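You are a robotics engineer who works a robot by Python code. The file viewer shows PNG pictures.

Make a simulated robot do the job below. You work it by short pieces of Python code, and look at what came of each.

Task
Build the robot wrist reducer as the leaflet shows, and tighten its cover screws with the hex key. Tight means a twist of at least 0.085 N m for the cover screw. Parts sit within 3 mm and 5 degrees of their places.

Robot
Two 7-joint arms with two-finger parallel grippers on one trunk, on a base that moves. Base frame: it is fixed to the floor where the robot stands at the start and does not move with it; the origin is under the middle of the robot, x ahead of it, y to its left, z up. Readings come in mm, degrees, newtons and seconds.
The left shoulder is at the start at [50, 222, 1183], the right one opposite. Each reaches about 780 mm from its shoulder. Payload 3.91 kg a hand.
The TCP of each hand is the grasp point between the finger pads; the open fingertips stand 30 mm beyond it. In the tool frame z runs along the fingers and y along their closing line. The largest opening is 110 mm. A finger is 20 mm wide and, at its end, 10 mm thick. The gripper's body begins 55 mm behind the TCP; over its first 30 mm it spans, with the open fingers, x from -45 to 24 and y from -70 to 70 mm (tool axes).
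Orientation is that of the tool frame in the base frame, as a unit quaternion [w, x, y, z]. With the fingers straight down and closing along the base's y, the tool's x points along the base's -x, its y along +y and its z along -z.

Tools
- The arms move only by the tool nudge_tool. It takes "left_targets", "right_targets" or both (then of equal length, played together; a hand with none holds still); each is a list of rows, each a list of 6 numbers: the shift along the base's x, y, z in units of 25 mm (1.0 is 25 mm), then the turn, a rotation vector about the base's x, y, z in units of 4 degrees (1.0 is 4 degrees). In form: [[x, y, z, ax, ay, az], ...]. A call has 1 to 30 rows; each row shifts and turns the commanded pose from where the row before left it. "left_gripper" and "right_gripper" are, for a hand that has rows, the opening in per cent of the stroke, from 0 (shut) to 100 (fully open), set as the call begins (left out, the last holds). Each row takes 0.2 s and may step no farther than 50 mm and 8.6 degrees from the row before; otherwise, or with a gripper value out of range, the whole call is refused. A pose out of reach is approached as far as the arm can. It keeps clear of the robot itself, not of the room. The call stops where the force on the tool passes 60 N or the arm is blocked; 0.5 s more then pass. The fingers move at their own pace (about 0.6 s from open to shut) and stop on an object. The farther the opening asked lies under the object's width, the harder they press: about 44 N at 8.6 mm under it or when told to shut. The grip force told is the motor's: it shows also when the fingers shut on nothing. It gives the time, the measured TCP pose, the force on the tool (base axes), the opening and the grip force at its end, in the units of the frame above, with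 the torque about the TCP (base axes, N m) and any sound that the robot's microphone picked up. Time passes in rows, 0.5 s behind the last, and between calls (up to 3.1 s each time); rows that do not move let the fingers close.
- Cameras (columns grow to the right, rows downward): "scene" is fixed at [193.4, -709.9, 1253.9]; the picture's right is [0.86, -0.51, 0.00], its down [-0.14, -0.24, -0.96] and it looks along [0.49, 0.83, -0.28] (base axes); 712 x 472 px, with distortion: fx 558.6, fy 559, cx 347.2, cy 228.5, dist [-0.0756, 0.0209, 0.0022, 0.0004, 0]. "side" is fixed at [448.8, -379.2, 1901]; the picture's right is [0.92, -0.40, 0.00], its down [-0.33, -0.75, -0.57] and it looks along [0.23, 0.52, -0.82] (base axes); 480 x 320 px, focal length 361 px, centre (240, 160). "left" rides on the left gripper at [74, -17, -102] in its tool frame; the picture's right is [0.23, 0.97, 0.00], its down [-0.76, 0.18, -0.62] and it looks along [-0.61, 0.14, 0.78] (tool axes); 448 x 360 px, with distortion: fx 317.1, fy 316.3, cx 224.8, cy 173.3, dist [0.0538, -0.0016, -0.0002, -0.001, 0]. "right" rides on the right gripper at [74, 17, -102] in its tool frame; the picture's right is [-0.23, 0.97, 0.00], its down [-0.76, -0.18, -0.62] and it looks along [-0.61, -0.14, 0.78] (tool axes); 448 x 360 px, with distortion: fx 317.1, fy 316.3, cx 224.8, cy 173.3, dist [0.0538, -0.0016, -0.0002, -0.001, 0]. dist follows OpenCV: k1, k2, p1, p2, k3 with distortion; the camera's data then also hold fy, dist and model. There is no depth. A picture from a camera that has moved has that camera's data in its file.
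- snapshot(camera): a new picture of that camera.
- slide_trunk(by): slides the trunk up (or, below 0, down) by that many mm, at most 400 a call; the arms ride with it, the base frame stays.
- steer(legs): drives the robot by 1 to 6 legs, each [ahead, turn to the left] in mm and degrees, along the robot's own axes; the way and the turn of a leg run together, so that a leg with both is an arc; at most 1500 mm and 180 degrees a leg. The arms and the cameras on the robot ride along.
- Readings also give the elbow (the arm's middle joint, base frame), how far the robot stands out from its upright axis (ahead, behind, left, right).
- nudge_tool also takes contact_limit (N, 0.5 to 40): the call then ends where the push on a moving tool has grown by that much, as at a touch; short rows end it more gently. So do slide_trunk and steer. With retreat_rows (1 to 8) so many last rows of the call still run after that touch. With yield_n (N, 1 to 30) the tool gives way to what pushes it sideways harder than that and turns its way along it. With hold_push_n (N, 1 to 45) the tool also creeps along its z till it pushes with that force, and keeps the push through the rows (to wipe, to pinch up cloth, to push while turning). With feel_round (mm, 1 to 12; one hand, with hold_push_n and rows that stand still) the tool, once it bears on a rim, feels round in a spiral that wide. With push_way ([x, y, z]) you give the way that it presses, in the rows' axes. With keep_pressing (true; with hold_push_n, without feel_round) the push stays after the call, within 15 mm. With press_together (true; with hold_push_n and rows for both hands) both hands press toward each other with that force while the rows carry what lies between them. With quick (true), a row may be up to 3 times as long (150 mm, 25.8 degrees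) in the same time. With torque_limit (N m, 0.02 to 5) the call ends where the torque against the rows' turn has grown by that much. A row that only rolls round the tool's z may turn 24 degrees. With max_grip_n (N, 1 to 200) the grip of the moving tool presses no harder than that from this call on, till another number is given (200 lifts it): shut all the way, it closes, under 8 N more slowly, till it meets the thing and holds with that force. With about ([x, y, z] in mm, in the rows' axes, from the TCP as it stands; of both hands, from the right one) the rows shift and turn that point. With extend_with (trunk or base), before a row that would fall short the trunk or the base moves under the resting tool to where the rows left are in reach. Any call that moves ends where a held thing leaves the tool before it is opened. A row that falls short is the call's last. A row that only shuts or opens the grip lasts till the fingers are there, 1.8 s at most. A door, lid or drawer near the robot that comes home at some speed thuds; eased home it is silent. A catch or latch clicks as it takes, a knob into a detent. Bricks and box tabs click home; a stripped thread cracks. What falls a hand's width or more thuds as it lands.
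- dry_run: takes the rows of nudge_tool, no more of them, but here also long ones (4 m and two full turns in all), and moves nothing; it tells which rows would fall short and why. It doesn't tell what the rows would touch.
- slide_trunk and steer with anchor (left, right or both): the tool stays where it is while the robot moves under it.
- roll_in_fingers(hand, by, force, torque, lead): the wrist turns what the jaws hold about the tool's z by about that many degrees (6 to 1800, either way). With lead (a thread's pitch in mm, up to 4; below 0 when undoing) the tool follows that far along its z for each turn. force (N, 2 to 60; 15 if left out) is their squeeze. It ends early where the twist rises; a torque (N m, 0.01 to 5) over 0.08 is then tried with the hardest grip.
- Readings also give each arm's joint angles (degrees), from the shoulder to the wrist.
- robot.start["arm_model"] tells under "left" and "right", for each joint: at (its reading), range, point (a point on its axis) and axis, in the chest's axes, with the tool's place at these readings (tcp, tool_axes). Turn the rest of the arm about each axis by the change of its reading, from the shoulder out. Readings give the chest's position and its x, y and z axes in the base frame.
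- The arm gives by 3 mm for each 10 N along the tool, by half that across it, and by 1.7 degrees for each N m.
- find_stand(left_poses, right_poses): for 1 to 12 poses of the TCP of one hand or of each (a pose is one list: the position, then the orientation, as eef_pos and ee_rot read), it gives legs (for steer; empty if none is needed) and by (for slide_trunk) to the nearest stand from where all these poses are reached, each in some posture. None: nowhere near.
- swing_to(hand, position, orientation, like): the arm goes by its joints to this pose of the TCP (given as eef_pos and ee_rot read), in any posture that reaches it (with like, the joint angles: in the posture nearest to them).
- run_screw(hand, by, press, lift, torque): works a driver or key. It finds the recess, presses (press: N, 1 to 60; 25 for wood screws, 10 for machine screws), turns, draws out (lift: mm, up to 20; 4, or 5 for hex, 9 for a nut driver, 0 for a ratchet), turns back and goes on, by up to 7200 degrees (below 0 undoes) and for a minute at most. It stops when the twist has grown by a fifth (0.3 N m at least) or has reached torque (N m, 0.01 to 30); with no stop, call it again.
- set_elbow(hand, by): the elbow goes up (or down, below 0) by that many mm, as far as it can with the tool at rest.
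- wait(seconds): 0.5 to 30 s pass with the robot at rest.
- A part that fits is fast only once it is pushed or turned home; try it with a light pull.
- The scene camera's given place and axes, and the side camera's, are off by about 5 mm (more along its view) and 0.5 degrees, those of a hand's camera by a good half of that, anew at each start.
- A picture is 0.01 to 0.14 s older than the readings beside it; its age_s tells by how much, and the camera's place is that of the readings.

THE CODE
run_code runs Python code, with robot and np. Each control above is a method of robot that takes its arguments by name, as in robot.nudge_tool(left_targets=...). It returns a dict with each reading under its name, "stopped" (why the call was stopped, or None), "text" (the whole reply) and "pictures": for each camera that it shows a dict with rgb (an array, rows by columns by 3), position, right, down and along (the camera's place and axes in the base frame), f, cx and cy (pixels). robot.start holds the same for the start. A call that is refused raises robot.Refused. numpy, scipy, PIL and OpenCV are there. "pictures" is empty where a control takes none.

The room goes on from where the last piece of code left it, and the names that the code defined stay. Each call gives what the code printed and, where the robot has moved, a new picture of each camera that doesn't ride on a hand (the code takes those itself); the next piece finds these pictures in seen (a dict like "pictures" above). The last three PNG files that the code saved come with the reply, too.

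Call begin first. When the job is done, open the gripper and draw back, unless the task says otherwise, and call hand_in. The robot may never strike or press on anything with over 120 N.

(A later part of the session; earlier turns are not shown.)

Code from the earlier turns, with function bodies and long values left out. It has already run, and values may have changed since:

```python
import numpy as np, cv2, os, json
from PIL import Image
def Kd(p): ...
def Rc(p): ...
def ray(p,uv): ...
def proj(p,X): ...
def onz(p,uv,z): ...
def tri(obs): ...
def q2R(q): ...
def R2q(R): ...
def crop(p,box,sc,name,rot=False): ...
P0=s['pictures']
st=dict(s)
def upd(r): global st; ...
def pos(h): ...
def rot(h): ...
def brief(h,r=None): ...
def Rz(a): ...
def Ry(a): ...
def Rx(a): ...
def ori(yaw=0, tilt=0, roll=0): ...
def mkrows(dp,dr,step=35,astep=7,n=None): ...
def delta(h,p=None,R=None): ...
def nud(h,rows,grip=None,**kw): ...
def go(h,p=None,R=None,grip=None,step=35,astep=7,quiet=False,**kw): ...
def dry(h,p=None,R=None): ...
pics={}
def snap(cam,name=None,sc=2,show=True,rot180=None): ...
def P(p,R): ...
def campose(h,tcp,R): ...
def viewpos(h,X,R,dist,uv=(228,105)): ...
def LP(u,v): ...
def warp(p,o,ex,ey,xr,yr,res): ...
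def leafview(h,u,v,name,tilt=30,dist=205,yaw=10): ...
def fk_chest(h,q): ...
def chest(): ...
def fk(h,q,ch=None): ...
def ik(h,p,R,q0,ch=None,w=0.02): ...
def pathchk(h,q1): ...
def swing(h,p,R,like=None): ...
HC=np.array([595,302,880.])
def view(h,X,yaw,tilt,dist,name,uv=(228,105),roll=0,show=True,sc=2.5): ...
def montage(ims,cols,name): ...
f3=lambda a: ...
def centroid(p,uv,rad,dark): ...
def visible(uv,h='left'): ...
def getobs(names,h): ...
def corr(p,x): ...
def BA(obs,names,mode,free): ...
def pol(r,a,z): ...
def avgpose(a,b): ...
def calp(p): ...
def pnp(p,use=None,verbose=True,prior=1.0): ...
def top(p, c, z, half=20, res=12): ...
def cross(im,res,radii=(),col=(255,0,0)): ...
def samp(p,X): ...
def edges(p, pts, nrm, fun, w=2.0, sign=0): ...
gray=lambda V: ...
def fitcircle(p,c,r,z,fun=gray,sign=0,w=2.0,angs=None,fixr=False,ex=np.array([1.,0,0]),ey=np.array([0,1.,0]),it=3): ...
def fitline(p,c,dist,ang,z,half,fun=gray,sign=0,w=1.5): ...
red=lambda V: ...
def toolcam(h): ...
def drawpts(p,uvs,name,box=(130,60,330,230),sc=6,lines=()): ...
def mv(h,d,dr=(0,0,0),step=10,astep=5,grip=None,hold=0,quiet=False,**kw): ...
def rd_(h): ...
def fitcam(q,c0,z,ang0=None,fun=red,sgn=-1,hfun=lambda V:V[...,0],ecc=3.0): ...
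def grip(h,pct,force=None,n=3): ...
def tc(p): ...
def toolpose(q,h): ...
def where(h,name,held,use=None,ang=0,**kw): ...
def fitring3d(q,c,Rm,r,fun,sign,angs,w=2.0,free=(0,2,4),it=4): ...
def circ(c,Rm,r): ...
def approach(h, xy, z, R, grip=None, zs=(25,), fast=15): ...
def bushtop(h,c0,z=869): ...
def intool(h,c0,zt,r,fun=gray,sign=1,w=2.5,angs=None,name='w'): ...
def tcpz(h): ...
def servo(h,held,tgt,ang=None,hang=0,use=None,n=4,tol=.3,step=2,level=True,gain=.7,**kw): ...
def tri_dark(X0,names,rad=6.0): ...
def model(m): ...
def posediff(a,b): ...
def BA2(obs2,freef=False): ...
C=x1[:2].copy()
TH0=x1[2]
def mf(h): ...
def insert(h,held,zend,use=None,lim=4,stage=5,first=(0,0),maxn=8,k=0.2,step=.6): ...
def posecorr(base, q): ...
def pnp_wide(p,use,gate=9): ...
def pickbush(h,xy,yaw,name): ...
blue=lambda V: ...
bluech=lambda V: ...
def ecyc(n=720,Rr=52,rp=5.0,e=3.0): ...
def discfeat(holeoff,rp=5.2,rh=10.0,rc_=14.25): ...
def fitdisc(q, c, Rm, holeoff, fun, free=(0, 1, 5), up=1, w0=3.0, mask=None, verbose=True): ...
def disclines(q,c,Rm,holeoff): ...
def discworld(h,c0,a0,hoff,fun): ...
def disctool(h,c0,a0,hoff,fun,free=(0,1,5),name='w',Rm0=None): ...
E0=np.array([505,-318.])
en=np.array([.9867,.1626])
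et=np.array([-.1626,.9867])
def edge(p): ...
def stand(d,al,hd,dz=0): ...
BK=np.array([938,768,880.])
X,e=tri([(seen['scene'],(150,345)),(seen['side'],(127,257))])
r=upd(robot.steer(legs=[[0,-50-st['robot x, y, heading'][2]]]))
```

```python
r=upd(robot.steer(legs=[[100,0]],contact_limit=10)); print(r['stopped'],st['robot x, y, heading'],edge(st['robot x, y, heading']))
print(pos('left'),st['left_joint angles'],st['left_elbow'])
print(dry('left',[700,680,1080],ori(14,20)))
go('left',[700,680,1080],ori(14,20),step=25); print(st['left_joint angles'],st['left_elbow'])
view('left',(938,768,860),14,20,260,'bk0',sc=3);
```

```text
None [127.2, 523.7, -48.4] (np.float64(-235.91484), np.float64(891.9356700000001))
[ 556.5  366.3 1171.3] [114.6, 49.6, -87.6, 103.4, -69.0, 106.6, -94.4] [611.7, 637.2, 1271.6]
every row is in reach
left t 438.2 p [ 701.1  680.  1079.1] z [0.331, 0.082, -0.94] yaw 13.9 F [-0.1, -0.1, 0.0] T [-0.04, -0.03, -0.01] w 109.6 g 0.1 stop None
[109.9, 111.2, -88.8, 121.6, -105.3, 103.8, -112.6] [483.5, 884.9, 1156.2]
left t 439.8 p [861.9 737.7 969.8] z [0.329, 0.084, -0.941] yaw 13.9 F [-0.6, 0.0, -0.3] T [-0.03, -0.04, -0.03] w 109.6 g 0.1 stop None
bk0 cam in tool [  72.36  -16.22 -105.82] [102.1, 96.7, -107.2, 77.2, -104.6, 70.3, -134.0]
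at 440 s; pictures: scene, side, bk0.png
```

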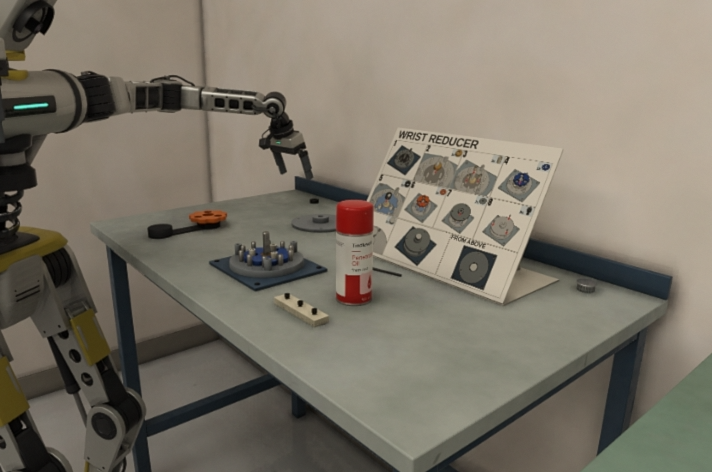

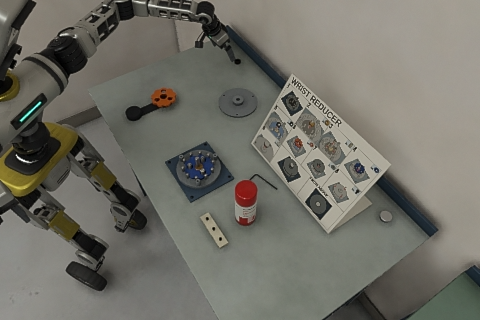

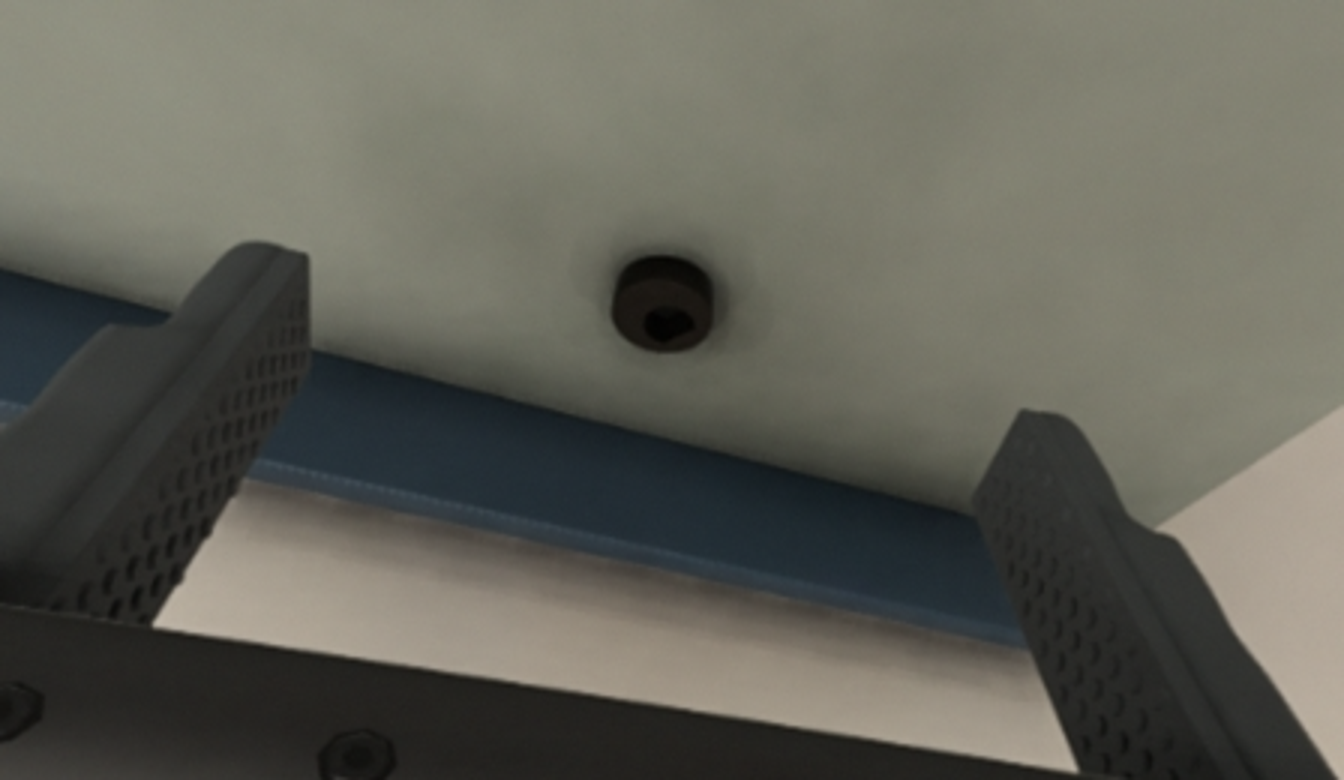

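```python
def boost(im,g=.5,lo=0,hi=120): return (np.clip((im.astype(float)-lo)/(hi-lo),0,1)**g*255).astype(np.uint8)
q=calp(pics['bk0']); xy=onz(q,f3((663,314)),860); print(xy,edge(xy),'rail',edge(onz(q,f3((663,437)),850)))
def snapavg(h,name,n=4):
    p=snap(h,name,show=False); acc=p['rgb'].astype(float)
    for i in range(n-1): acc+=robot.snapshot(camera=h)['pictures'][h]['rgb']
    p['rgb']=np.clip(acc/n+.5,0,255).astype(np.uint8); return p
view('left',xy,14,18,190,'bk1',show=False); snapavg('left','bk1')
view('left',xy,40,20,190,'bk2',show=False); snapavg('left','bk2')
montage([cross(boost(top(calp(pics[n]),xy,860,22,11),.8,0,70),11,(14,)) for n in ('bk0','bk1','bk2')],3,'t.png')
```

```text
[939.32 762.98 860.  ] (np.float64(604.307916184242), np.float64(995.9810346795426)) rail (np.float64(670.1215032587866), np.float64(1014.5475813361344))
left t 441.3 p [911.4 753.  922.8] z [0.301, 0.073, -0.951] yaw 14.1 F [0.3, 0.4, -0.5] T [0.02, 0.04, 0.0] w 109.6 g 0.2 stop None
bk1 cam in tool [  73.25  -16.79 -103.14] [92.6, 82.8, -114.3, 50.8, -85.5, 57.9, -147.8]
left t 443.0 p [920.  738.5 921.2] z [0.263, 0.222, -0.939] yaw 40.0 F [0.7, 0.3, -0.5] T [0.0, 0.01, -0.01] w 109.6 g 0.1 stop None
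bk2 cam in tool [  72.22  -15.51 -104.74] [90.9, 75.7, -115.1, 46.2, -91.3, 62.7, -116.8]
at 443 s; pictures: scene, side, t.png
```

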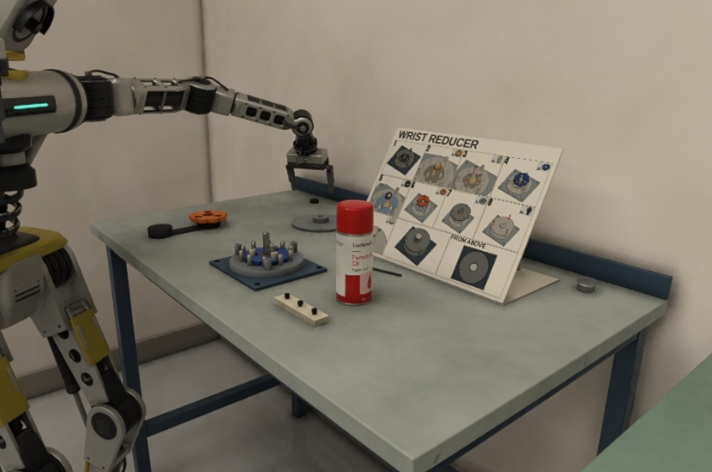

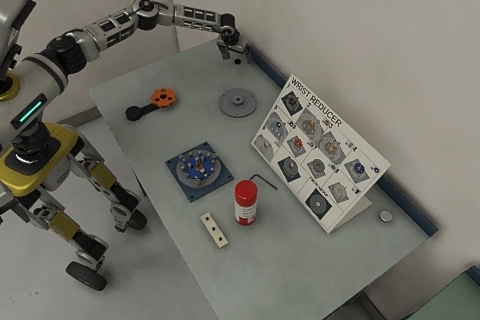

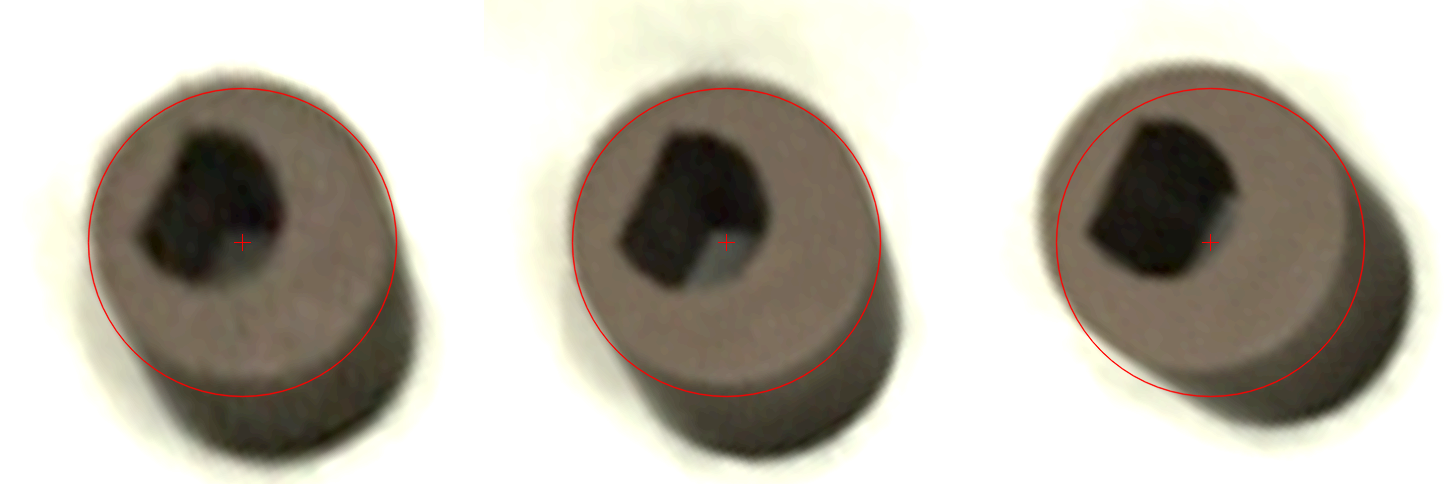

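```python
def fitblack(q,c0,a0,z=860,ex=None):
    vd=np.degrees(np.arctan2(*(np.array(c0[:2])-q['position'][:2])[::-1]))
    co,ro,e=fitcircle(q,c0,13.9,z,gray,1,w=3,angs=vd+np.arange(-80,81,4),fixr=True)
    ch0=co+3*np.array([np.cos(np.radians(a0)),np.sin(np.radians(a0))])
    ch,rh,e2=fitcircle(q,ch0,7.2,z,gray,1,w=1.3,angs=a0+np.arange(55,306,4),fixr=True); fl=fitline(q,ch,4.7,a0,z,3.8,gray,1)
    print('outer',co,'%.2f'%e,'hole',ch,'%.2f'%e2,'flat %.2f %.1f'%fl,'ecc dir %.1f'%np.degrees(np.arctan2(*(ch-co)[::-1]))); return co,ch,fl[1]
for n in('bk1','bk2'): co,ch,fa=fitblack(calp(pics[n]),(940.5,763.7),64.5)
co=np.array([940.5,763.8]); R_=ori(20,16); fw=np.array([np.cos(np.radians(20)),np.sin(np.radians(20)),0])
tp=np.r_[co,854.5]+3*fw-30*R_[:,2]; print(tp,dry('left',tp,R_))
go('left',tp+[0,0,32],R_,grip=50,step=4,astep=3)
go('left',tp+[0,0,16],R_,step=1.5,contact_limit=3)
upd(robot.wait(seconds=.5)); q=calp(snapavg('left','w',2)); co,ch,fa=fitblack(q,co,64.5); t,R=toolpose(q,'left')
tp=np.r_[co,854.5]+3*fw-30*R_[:,2]
r=mv('left',tp-t,step=.8,contact_limit=2.5,hold=2)
q=calp(snapavg('left','w',2)); co,ch,fa=fitblack(q,co,64.5); t,R=toolpose(q,'left'); print((np.r_[co,855]-t)@R,st['left_joint angles'])
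drawpts(q,[],'u.png',sc=4);
```

```text
outer [940.73 763.49] 0.07 hole [942.1  766.26] 0.10 flat 4.79 64.2 ecc dir 63.8
outer [941.79 764.85] 0.13 hole [943.3  767.79] 0.14 flat 4.70 64.0 ecc dir 62.9
[935.55 762.   883.34] every row is in reach
left t 445.5 p [935.2 763.2 916. ] z [0.26, 0.096, -0.961] yaw 20.1 F [0.8, 0.6, -0.7] T [-0.01, -0.01, 0.01] w 54.8 g 0.1 stop None
left t 448.3 p [934.5 761.7 898.4] z [0.256, 0.096, -0.962] yaw 20.2 F [-0.8, 0.2, 0.3] T [0.02, 0.02, -0.01] w 54.8 g 0.0 stop None
outer [941.83 763.51] 0.10 hole [943.2  766.37] 0.14 flat 4.87 63.6 ecc dir 64.3
left t 453.1 p [937.4 762.  883.8] z [0.256, 0.096, -0.962] yaw 20.2 F [-0.2, 0.0, -0.2] T [0.03, 0.0, 0.0] w 54.8 g 0.0 stop None
outer [940.62 764.01] 0.07 hole [942.16 766.87] 0.07 flat 4.76 64.6 ecc dir 61.8
[ 3.25  0.11 27.72] [72.1, 65.7, -105.8, 17.6, -66.4, 58.6, -160.6]
at 453 s; pictures: scene, side, u.png
```

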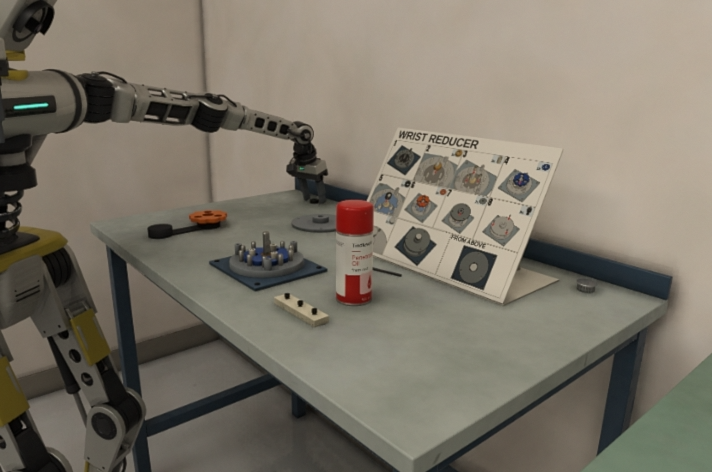

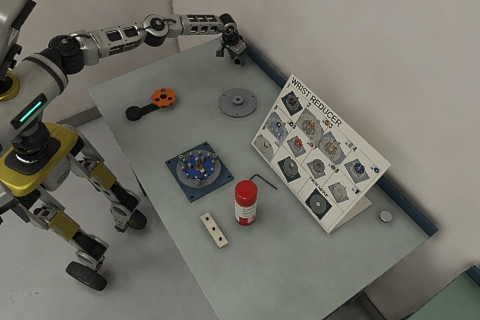

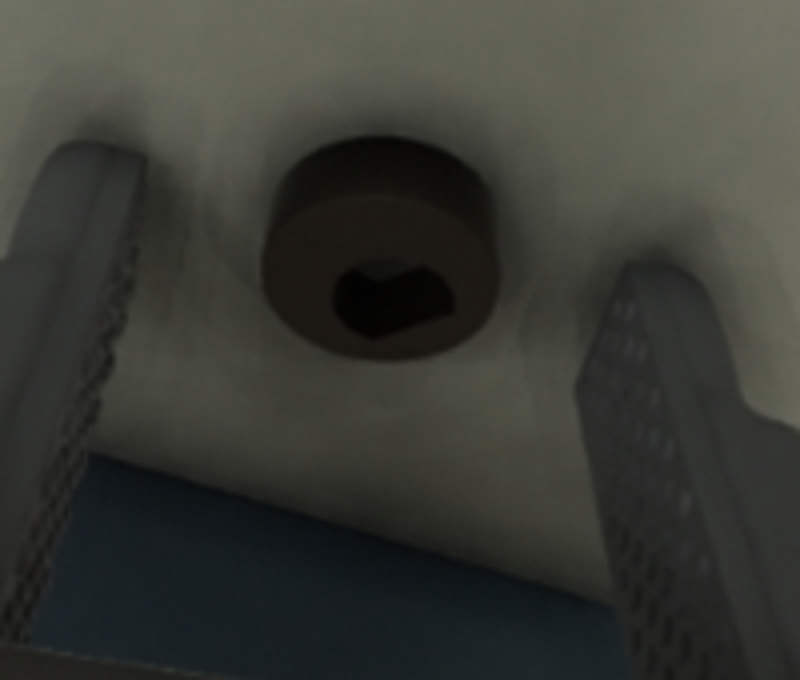

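```python
grip('left',0,7,n=10); grip('left',0,25,n=3)
z0=pos('left')[2]
mv('left',(-4,-1,14),step=1.5)
a1=drawpts(snap('left','w',show=False),[],None,sc=3)
mv('left',(-30,-8,70),step=10,quiet=True)
go('left',[690,520,960],ori(20,15.9),step=20)
go('left',[690,520,z0+10],ori(20,15.9),step=5,contact_limit=4)
a2=drawpts(snap('left','w',show=False),[],None,sc=3)
r=mv('left',(0,0,-13),step=.5,contact_limit=2)
montage([a1,a2],2,'v.png'); print(z0,st['left_joint angles'])
```

```text
left t 457.3 p [937.4 761.8 883.6] z [0.259, 0.094, -0.961] yaw 20.2 F [0.6, -0.1, 0.0] T [0.01, -0.02, 0.01] w 27.2 g 9.5 stop None
left t 458.2 p [937.4 761.8 883.6] z [0.259, 0.094, -0.961] yaw 20.2 F [0.7, 0.1, 0.2] T [0.0, -0.01, 0.01] w 26.6 g 24.5 stop None
left t 460.6 p [932.2 763.6 896.7] z [0.256, 0.096, -0.962] yaw 20.4 F [0.2, 0.0, -0.4] T [0.02, 0.0, 0.0] w 26.6 g 25.0 stop None
left t 466.2 p [688.1 520.5 959.8] z [0.256, 0.089, -0.963] yaw 19.7 F [1.3, 0.3, -1.2] T [0.01, -0.03, 0.0] w 26.6 g 24.4 stop None
left t 469.4 p [692.  521.1 894. ] z [0.261, 0.094, -0.961] yaw 19.8 F [-0.5, -0.5, -0.6] T [-0.04, -0.02, 0.0] w 26.6 g 24.3 stop None
left t 474.9 p [691.8 520.3 883.1] z [0.261, 0.094, -0.961] yaw 19.8 F [-0.1, 0.5, 0.2] T [-0.01, 0.02, 0.0] w 26.6 g 24.3 stop stopped in row 25 (left hand): the force on the tool changed by as much as was asked; the commanded pose now lies on the row's line, as far along as the tool got
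883.6 [79.8, 78.0, -103.4, 111.2, -117.2, 73.7, -71.5]
at 475 s; pictures: scene, side, v.png
```

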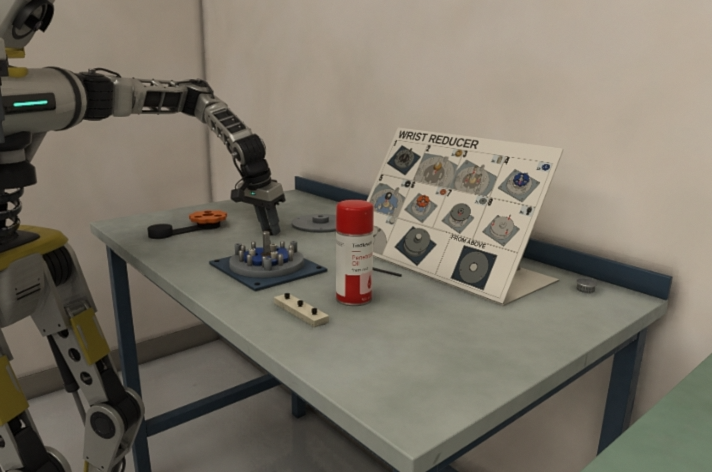

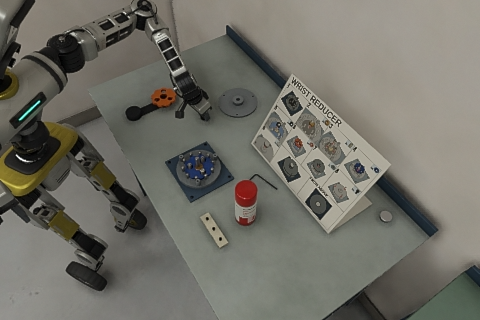

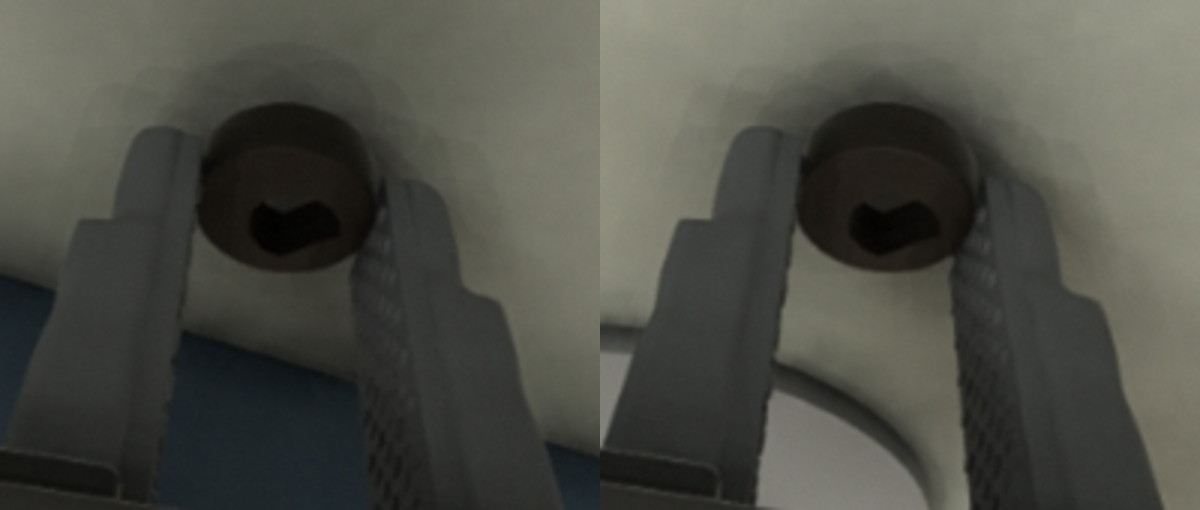

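```python
q=calp(snap('left','w',show=False)); t,R=toolpose(q,'left'); c0=(t+R@[3.25,.1,27.7])[:2]
grip('left',50,n=4)
mv('left',(0,0,25),step=2.5,quiet=True)
go('left',[c0[0],c0[1],960],ori(40,0),step=15,quiet=True)
go('left',[c0[0],c0[1],950],ori(154,0),step=15); print(st['left_joint angles'])
go('left',[c0[0],c0[1],905],ori(154,0),step=3,contact_limit=3)
upd(robot.wait(seconds=.5)); q=calp(snapavg('left','w',3)); co,ch,fa=fitblack(q,c0,64); t,R=toolpose(q,'left'); print(t)
Image.fromarray(cross(boost(top(q,co,860,22,11),.8,0,70),11,(14,))).save('x.png')
```

```text
left t 476.0 p [691.8 520.3 883.1] z [0.261, 0.094, -0.961] yaw 19.8 F [-0.2, 0.1, -0.3] T [0.0, 0.0, -0.02] w 54.5 g 0.1 stop None
left t 483.1 p [695.4 523.6 949.3] z [-0.003, -0.005, -1.0] yaw 154.1 F [0.5, 1.0, 0.5] T [-0.02, 0.03, 0.04] w 54.5 g 0.2 stop None
[79.6, 82.7, -87.2, 104.9, -93.0, 82.9, 44.6]
left t 486.5 p [694.6 522.9 904. ] z [-0.001, 0.004, -1.0] yaw 153.9 F [0.1, -0.5, -0.8] T [0.02, -0.01, -0.02] w 54.5 g 0.1 stop None
outer [694.5  523.93] 0.06 hole [695.75 526.64] 0.10 flat 4.54 54.8 ecc dir 65.2
[694.73 523.46 904.21]
at 487 s; pictures: scene, side, x.png
```

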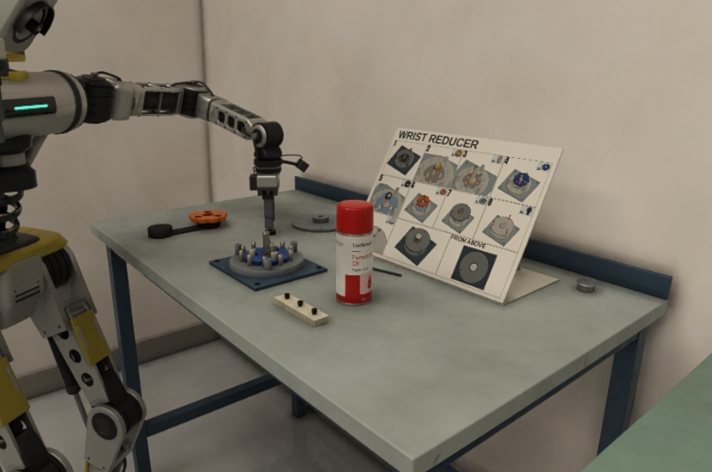

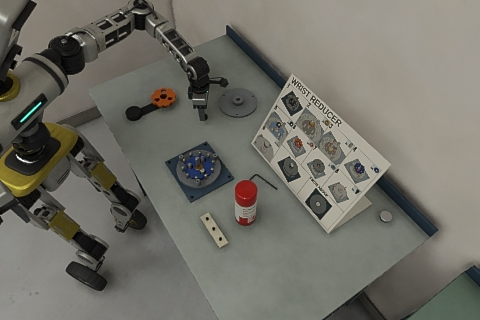

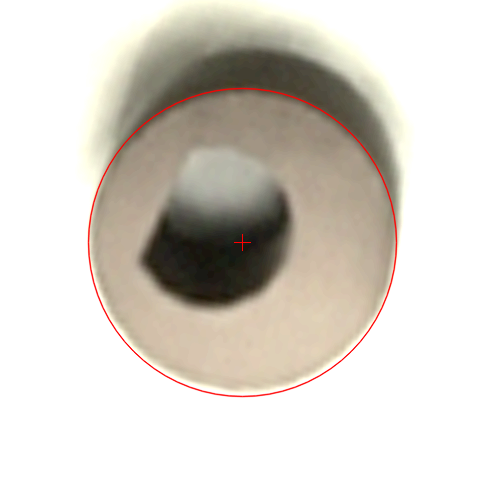

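```python
r=mv('left',np.r_[co-t[:2],882-t[2]],step=1.0,contact_limit=2.5,hold=2)
q=calp(snapavg('left','w',3)); co,ch,fa=fitblack(q,co,64); t,R=toolpose(q,'left'); print(t,(np.r_[co,860]-t)@R)
zt=t[2]-860
grip('left',0,7,n=10); grip('left',0,35,n=3)
T=tc(snapavg('left','bk5',4)); co,ch,fa=fitblack(T,(0,.3),-90,zt)
mv('left',(0,0,25),step=2.5)
T6=tc(snapavg('left','bk6',4)); fitblack(T6,(0,.3),-90,zt)
def toptool(T,z,c=(0,0),half=18,res=14): return warp(T,np.array([c[0],c[1],z]),np.array([0,1.,0]),np.array([-1.,0,0]),(-half,half),(-half,half),res)
montage([cross(boost(toptool(T_,zt),.8,0,90),14,(14,)) for T_ in(T,T6)],2,'y.png')
```

```text
left t 492.2 p [695.2 520.3 881.4] z [-0.001, 0.004, -1.0] yaw 153.8 F [-1.2, 0.4, -0.2] T [-0.01, 0.02, -0.05] w 54.5 g 0.1 stop None
outer [693.48 522.1 ] 0.07 hole [694.82 524.72] 0.12 flat 4.41 49.1 ecc dir 63.0
[695.07 520.91 881.3 ] [-1.92 -0.3  21.3 ]
left t 496.2 p [695.5 521.4 882.7] z [-0.001, 0.004, -1.0] yaw 153.8 F [0.2, 0.1, -0.2] T [0.0, 0.02, -0.01] w 27.3 g 8.9 stop None
left t 496.9 p [695.5 521.4 882.7] z [-0.001, 0.004, -1.0] yaw 153.8 F [0.1, 0.4, 1.1] T [0.02, 0.02, 0.02] w 26.7 g 32.7 stop None
outer [-1.41  0.05] 0.06 hole [-1.49 -3.03] 0.11 flat 3.72 -61.9 ecc dir -91.5
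left t 499.2 p [695.  521.2 906.5] z [0.0, 0.002, -1.0] yaw 153.9 F [-0.2, -0.2, -0.2] T [0.03, 0.01, 0.03] w 26.7 g 32.3 stop None
outer [-1.39  0.07] 0.08 hole [-2.09 -3.5 ] 0.27 flat 4.02 -77.6 ecc dir -101.1
at 499 s; pictures: scene, side, y.png
```

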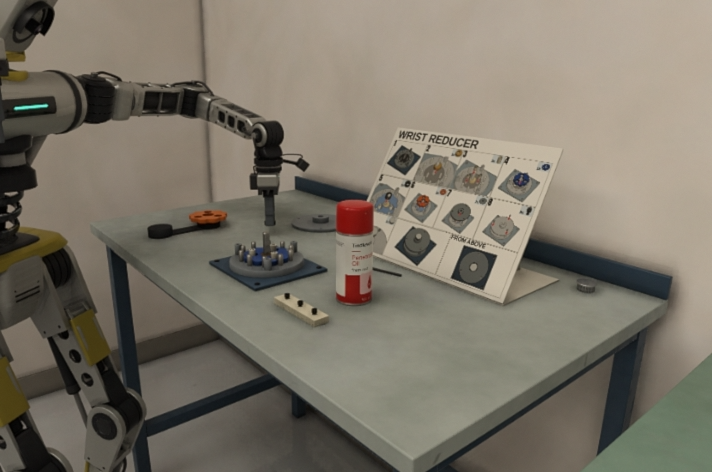

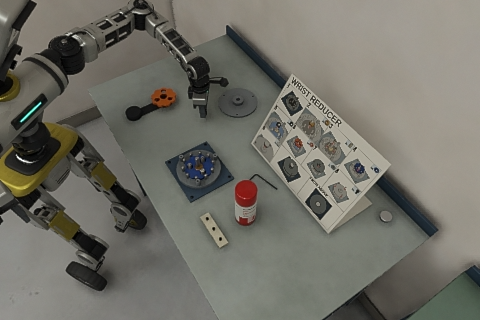

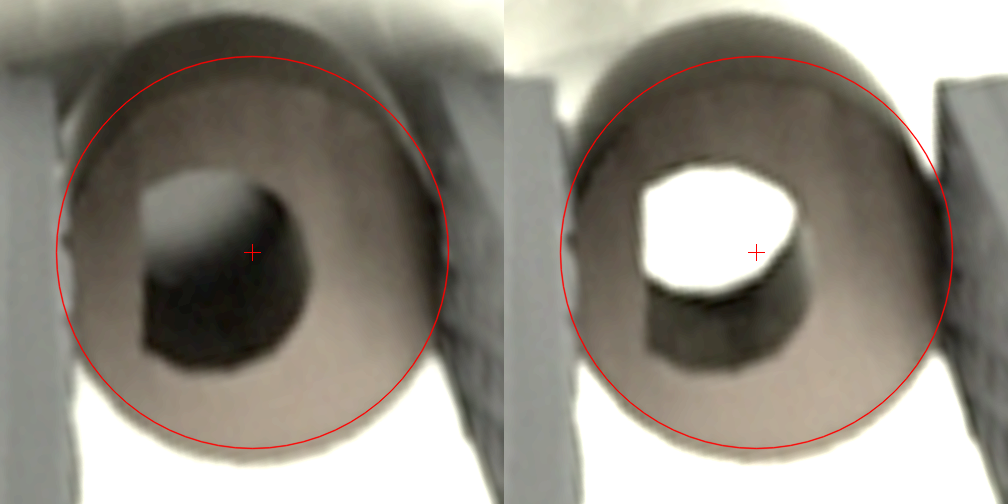

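```python
held=np.array([-.8,-3.0,31.5]); hang=-91.2
mv('left',(0,0,90),step=15,quiet=True)
R_=ori(8.1,0); t_=np.r_[C,0]-R_@held
go('left',[650,420,1000],ori(40,0),step=20,quiet=True)
go('left',[t_[0],t_[1],995],R_,step=20); print(st['left_joint angles'])
go('left',[t_[0],t_[1],975],R_,step=3,contact_limit=3)
q,t,R,X,a=servo('left',held,[C[0],C[1],932.5],TH0-90,hang,use='rpb',n=5)
drawpts(q,[o[2] for o in q['ob']],'z.png',box=(60,0,400,240),sc=4,lines=[proj(q,circ([C[0],C[1],885],np.eye(3),7))]);
```

```text
left t 506.6 p [592.3 300.2 993.5] z [-0.0, 0.004, -1.0] yaw 8.3 F [0.1, 0.4, -1.5] T [-0.03, 0.03, 0.01] w 26.7 g 32.2 stop None
[82.9, 42.8, -81.2, 94.7, -94.8, 94.5, -72.3]
left t 508.4 p [592.6 303.1 976.2] z [-0.002, 0.004, -1.0] yaw 8.3 F [-0.4, 0.7, -0.2] T [-0.02, -0.04, 0.02] w 26.7 g 32.7 stop None
tcp [592.99 304.37 976.49] read [592.6 303.1 976.2] held [594.06 301.56 944.98] tilt [-0.27  0.09] dir -80.49
tcp [591.28 302.92 963.7 ] read [591.8 302.4 963.3] held [592.37 300.1  932.2 ] tilt [-0.2   0.08] dir -81.00
tcp [593.39 303.35 963.51] read [593.9 301.7 965. ] held [594.5  300.55 932.  ] tilt [-0.16  0.12] dir -80.97
tcp [592.87 302.54 964.41] read [591.9 302.4 964.9] held [594.01 299.74 932.9 ] tilt [-0.16  0.11] dir -80.48
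n pts 9 err [-0.04 -0.28  0.4 ]
at 512 s; pictures: scene, side, z.png
```

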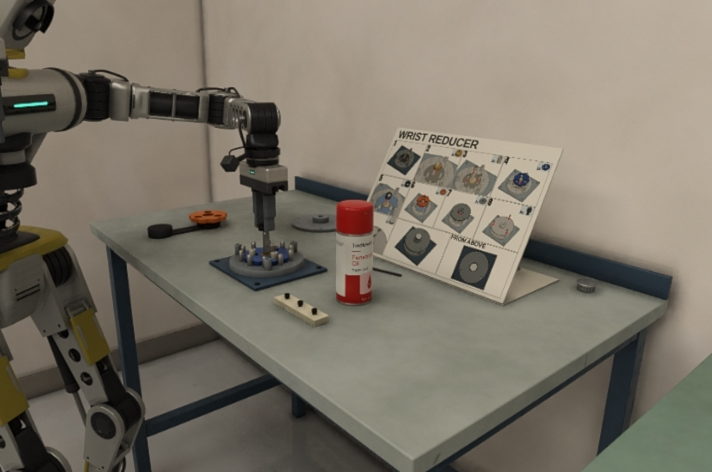

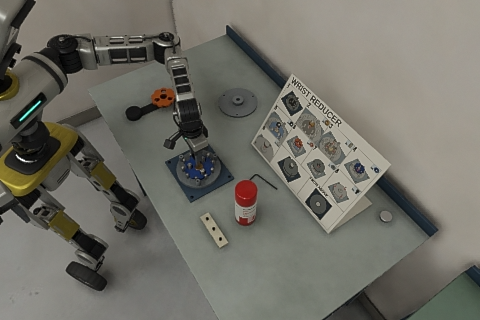

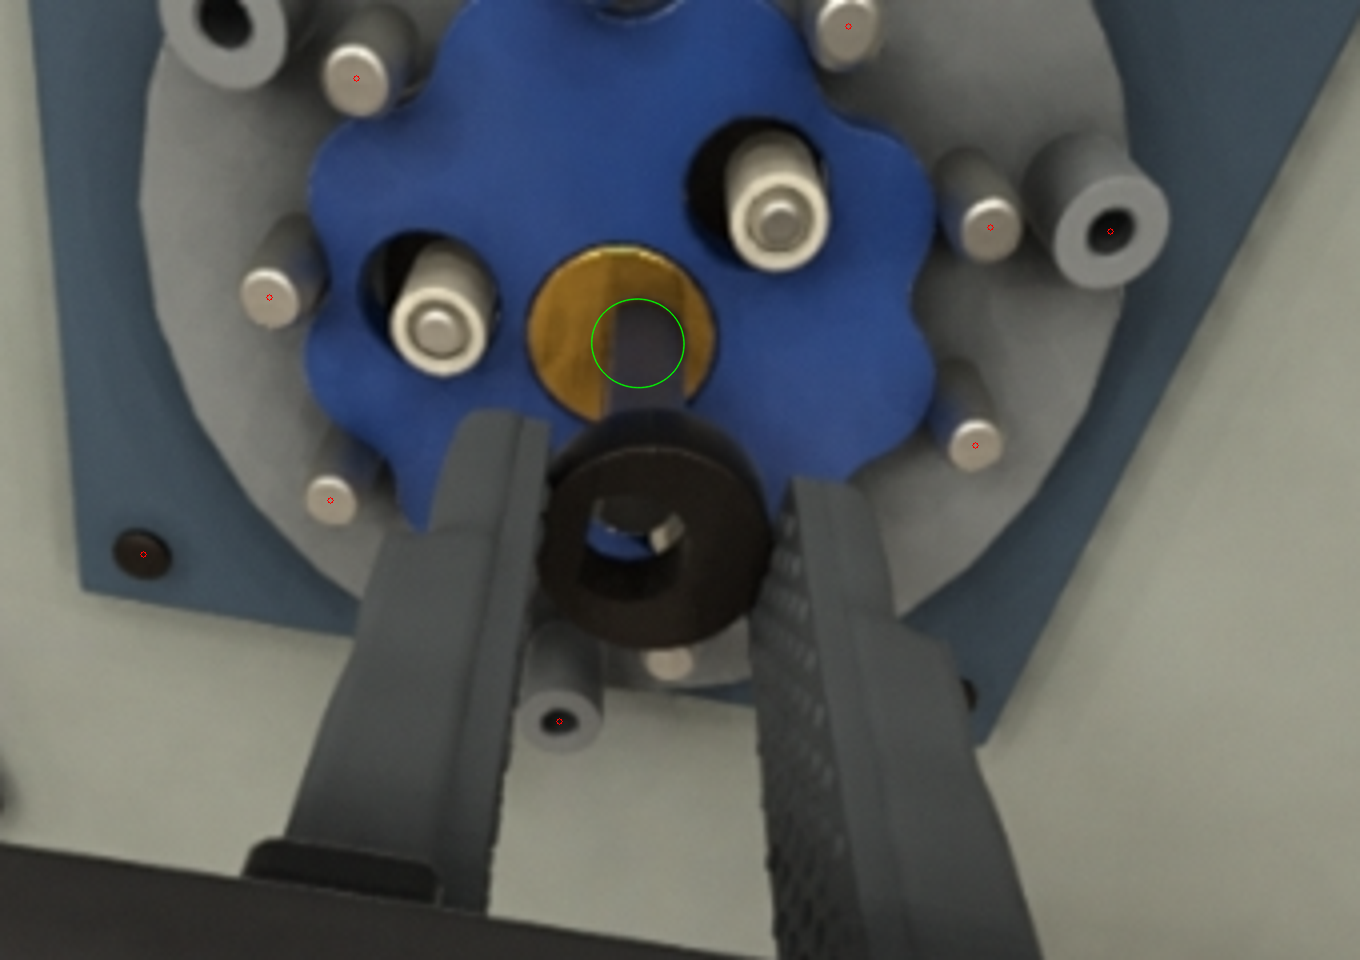

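```python
q,t,R,X=insert('left',held,919,use='rpb',first=(0,.15),stage=4,step=.5,maxn=5)
drawpts(q,[],'aa.png',box=(160,75,290,185),sc=7);
```

```text
tcp [592.87 302.53 964.41] read [591.9 302.4 964.9] held [594.01 299.74 932.9 ] tilt [-0.16  0.11] dir -171.68
tcp [592.99 302.54 960.87] read [592.4 301.8 960.9] held [594.11 299.72 929.36] tilt [-0.2   0.07] dir -171.67
   F [-0.12  0.16 -0.64] 
tcp [593.57 302.92 956.42] read [593.2 303.2 955. ] held [594.71 300.14 924.91] tilt [-0.14  0.14] dir -171.69
   F [ 0.3   0.67 -0.61] 
tcp [593.55 302.93 953.15] read [594.  302.5 953.1] held [594.65 300.12 921.64] tilt [-0.24  0.08] dir -171.66
   F [ 0.24  0.59 -0.06] 
tcp [593.68 302.97 950.6 ] read [594.1 302.1 950.9] held [594.81 300.17 919.09] tilt [-0.19  0.09] dir -171.67
   F [ 0.02  0.01 -0.15]
at 522 s; pictures: scene, side, aa.png
```

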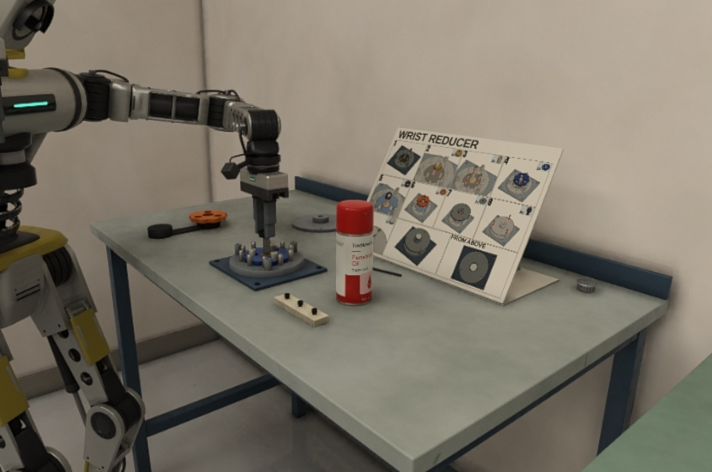

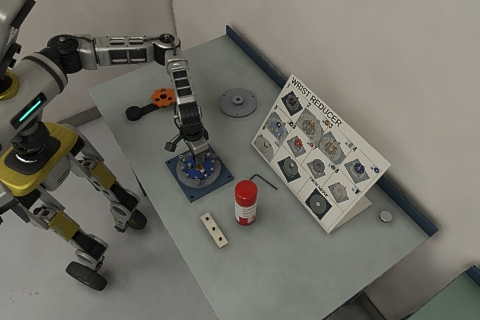

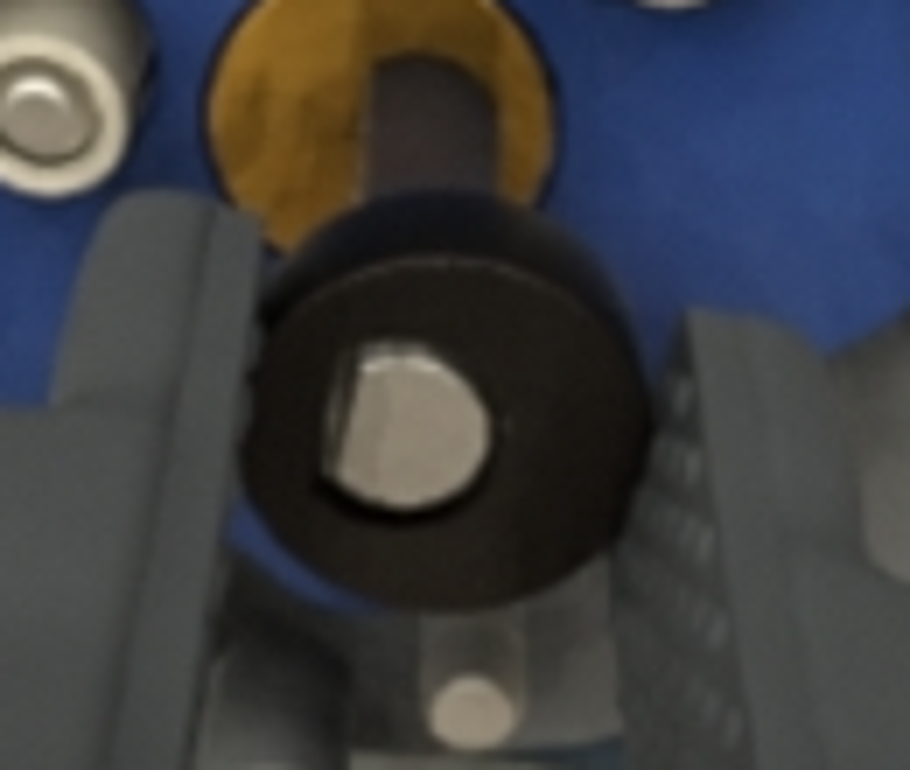

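```python
q,t,R,X=insert('left',held,897,use='rpb',stage=6,step=.7,maxn=6)
grip('left',29,n=5)
mv('left',(0,0,50),step=4,quiet=True)
mv('left',(0,0,20),step=6,grip=100,quiet=True)
view('left',HC,10,0,230,'v5',show=False); q=pnp(pics['v5'],'rpb')
cb=pol(3,TH0+90,895)
drawpts(q,[],'ab.png',box=(110,10,350,200),sc=4,lines=[proj(q,circ(cb,np.eye(3),14))])
go('left',[590,450,1030],ori(10,0),step=20,quiet=True)
OR=np.array([582,662,882.])
for i,(y_,t_) in enumerate([(10,-12),(10,8),(70,0)]): view('left',OR,y_,t_,235,'e%d'%i,show=False)
montage([cross(top(calp(pics[n]),OR,882,65,4),4,(14,48)) for n in ('e0','e1','e2') if n in pics],3,'ac.png')
```

```text
tcp [593.69 302.98 950.6 ] read [594.1 302.1 950.9] held [594.81 300.17 919.09] tilt [-0.2   0.08] dir -171.68
tcp [593.89 303.13 945.12] read [593.2 303.3 944.5] held [594.85 300.17 913.62] tilt [-0.48 -0.19] dir -171.67
   F [-1.52  1.95  0.09] 
tcp [593.84 303.21 938.28] read [593.8 303.9 939.1] held [594.85 300.22 906.78] tilt [-0.4  -0.26] dir -171.63
   F [ 0.18  0.58 -0.69] 
tcp [593.89 303.39 931.55] read [593.8 302.8 932.5] held [594.89 300.4  900.06] tilt [-0.4  -0.27] dir -171.64
   F [ 0.16 -0.08 -0.17] 
tcp [593.83 303.37 929.23] read [593.5 303.3 929.8] held [594.85 300.39 897.73] tilt [-0.38 -0.23] dir -171.63
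   F [-0.25  0.32 -0.39] 
tcp [593.9  303.36 928.04] read [594.6 303.3 928.3] held [594.91 300.37 896.54] tilt [-0.41 -0.26] dir -171.61
   F [ 0.26 -0.01 -0.33] 
left t 534.0 p [594.3 302.8 927.9] z [-0.006, -0.002, -1.0] yaw 8.3 F [0.2, -0.1, -0.5] T [0.01, 0.04, 0.0] w 31.7 g 0.1 stop None
left t 538.9 p [573.2 287.9 984. ] z [0.002, 0.004, -1.0] yaw 10.3 F [-0.3, 0.1, 0.3] T [-0.01, -0.01, -0.01] w 109.4 g 0.0 stop None
v5 cam in tool [  73.33  -16.2  -104.39] [82.2, 39.8, -82.3, 94.8, -95.7, 93.4, -67.2]
pnp n 16 med 0.05 corr [ 0.62 -0.1   0.03 -0.08  0.08 -0.05] dworld [-0.31  0.54 -0.09]
left t 543.2 p [579.7 650.8 994.2] z [-0.202, -0.038, -0.979] yaw 10.0 F [0.0, -0.2, 0.0] T [0.0, -0.05, 0.04] w 109.4 g 0.1 stop None
e0 cam in tool [  76.39  -17.73 -103.03] [79.3, 115.1, -83.4, 128.2, -77.1, 88.7, -109.1]
e1 left hand would fall short: row 3 (row 3: joint 4 at its end (1 is at the shoulder); short by 12.0 mm and 6.0 degrees; the last pose is in reach with the trunk moved by -150.0 mm; with extend_with the robot looks for a place from which the rows are in reach)
left t 545.9 p [579.7 632.9 990.7] z [0.004, 0.001, -1.0] yaw 69.9 F [-0.7, 0.2, 0.7] T [0.01, 0.05, -0.02] w 109.4 g 0.0 stop None
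e2 cam in tool [  74.13  -16.68 -102.89] [76.6, 114.7, -80.5, 136.7, -88.4, 84.0, -39.7]
at 546 s; pictures: scene, side, ab.png, ac.png
```

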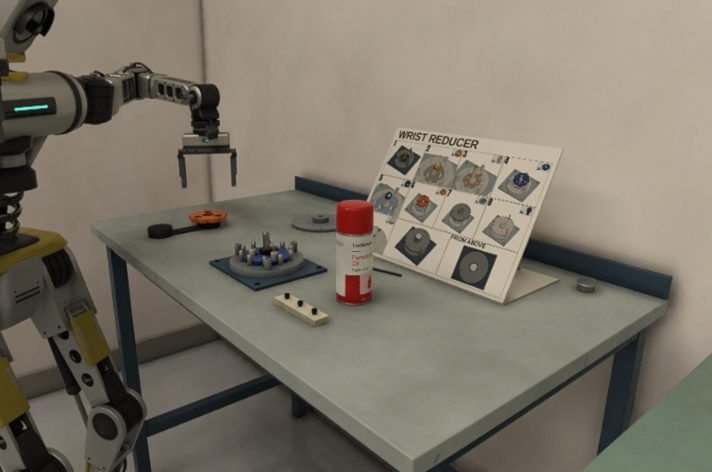

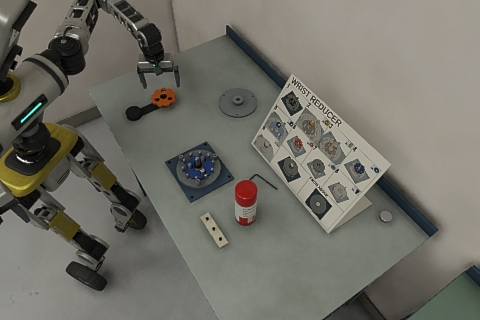

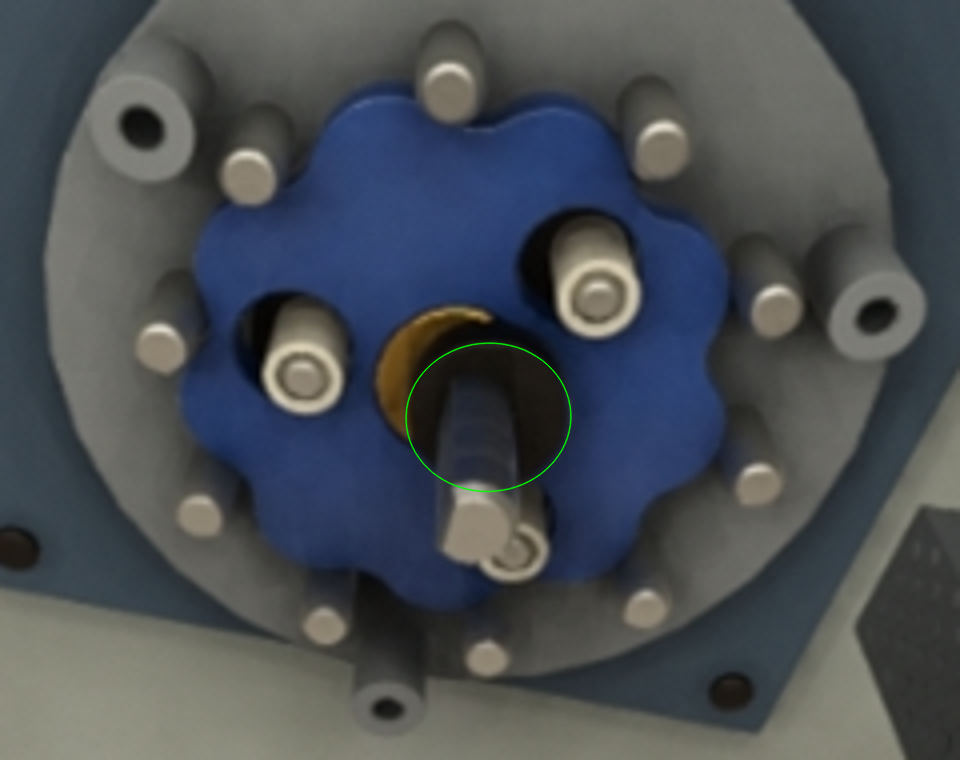

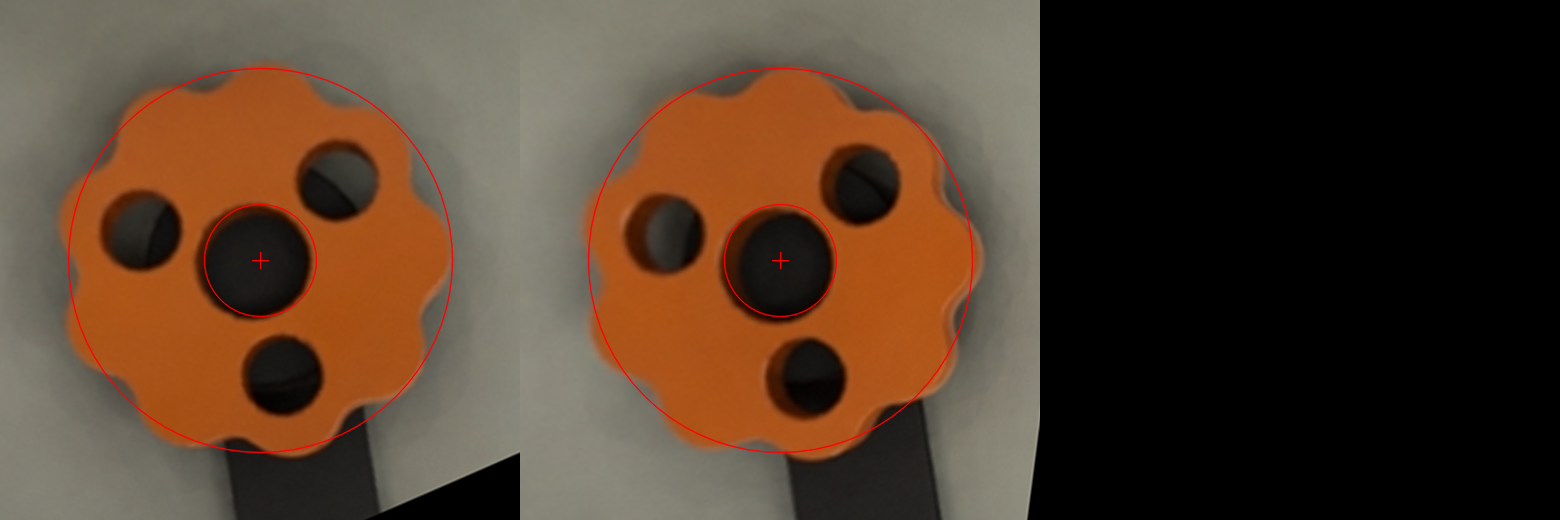

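```python
org=lambda V:V[...,0]-V[...,2]
for n in('e0','e2'): c,Rm,a=fitdisc(calp(pics[n]),[581.3,663.2,882],Rz(214.5),-20,org)
yaw=a%360-190; print(yaw)
go('left',[581.3,663.2,960],ori(yaw,0),step=10)
go('left',[581.3,663.2,922],ori(yaw,0),step=2.5,contact_limit=3)
c,a,t,R,ci=discworld('left',[581.3,663.2,882],a,-20,org)
r=mv('left',np.r_[c[:2]-t[:2],908-t[2]],step=.8,contact_limit=2.5,hold=2)
c,a,t,R,ci=discworld('left',[581.3,663.2,882],a,-20,org)
c_,Rm_,a_,T=disctool('left',ci,180+yaw-a,20,org,free=(0,1,2,3,4,5))
q=calp(pics['w']); drawpts(q,[],'ad.png',box=(40,0,420,260),sc=3,lines=disclines(q,c,Rz(a),-20)); print(st['left_joint angles'])
```

```text
disc [581.72 663.9  882.  ] ang -145.86 n [0. 0.] off [-0.16 -0.01 -0.15] med 0.19 291
disc [580.69 663.01 882.  ] ang -145.67 n [0. 0.] off [-0.23  0.2  -0.01] med 0.21 259
24.330661356253557
left t 548.2 p [582.5 663.4 959.3] z [-0.002, 0.002, -1.0] yaw 24.2 F [1.2, -0.6, 0.6] T [-0.01, 0.01, 0.0] w 109.4 g 0.0 stop None
left t 551.6 p [579.1 663.6 923. ] z [-0.005, 0.003, -1.0] yaw 24.5 F [0.1, 0.1, 1.2] T [0.01, 0.0, 0.0] w 109.4 g 0.0 stop None
disc [581.74 663.19 882.  ] ang -145.72 n [0. 0.] off [ 0.26 -0.17 -0.24] med 0.18 219
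tcp [579.16 663.8  922.95] disc in tool [-2.22 -1.76 40.94] rel ang -0.1734297960413187
left t 556.0 p [581.6 663.3 907.9] z [-0.005, 0.003, -1.0] yaw 24.5 F [-0.2, 0.2, -0.6] T [0.0, -0.01, 0.0] w 109.4 g 0.0 stop None
disc [581.33 663.9  882.  ] ang -145.77 n [0. 0.] off [ 0.09 -0.07 -0.13] med 0.16 216
tcp [580.81 663.14 907.76] disc in tool [-0.89  0.37 25.76] rel ang -0.2250256236615087
disc [ 0.02  0.1  24.22] ang -9.74 n [-0.17  0.03] off [-0.44  0.08  0.01] med 0.12 219
[70.6, 115.6, -96.8, 132.9, -100.8, 66.7, -88.3]
at 556 s; pictures: scene, side, ad.png
```

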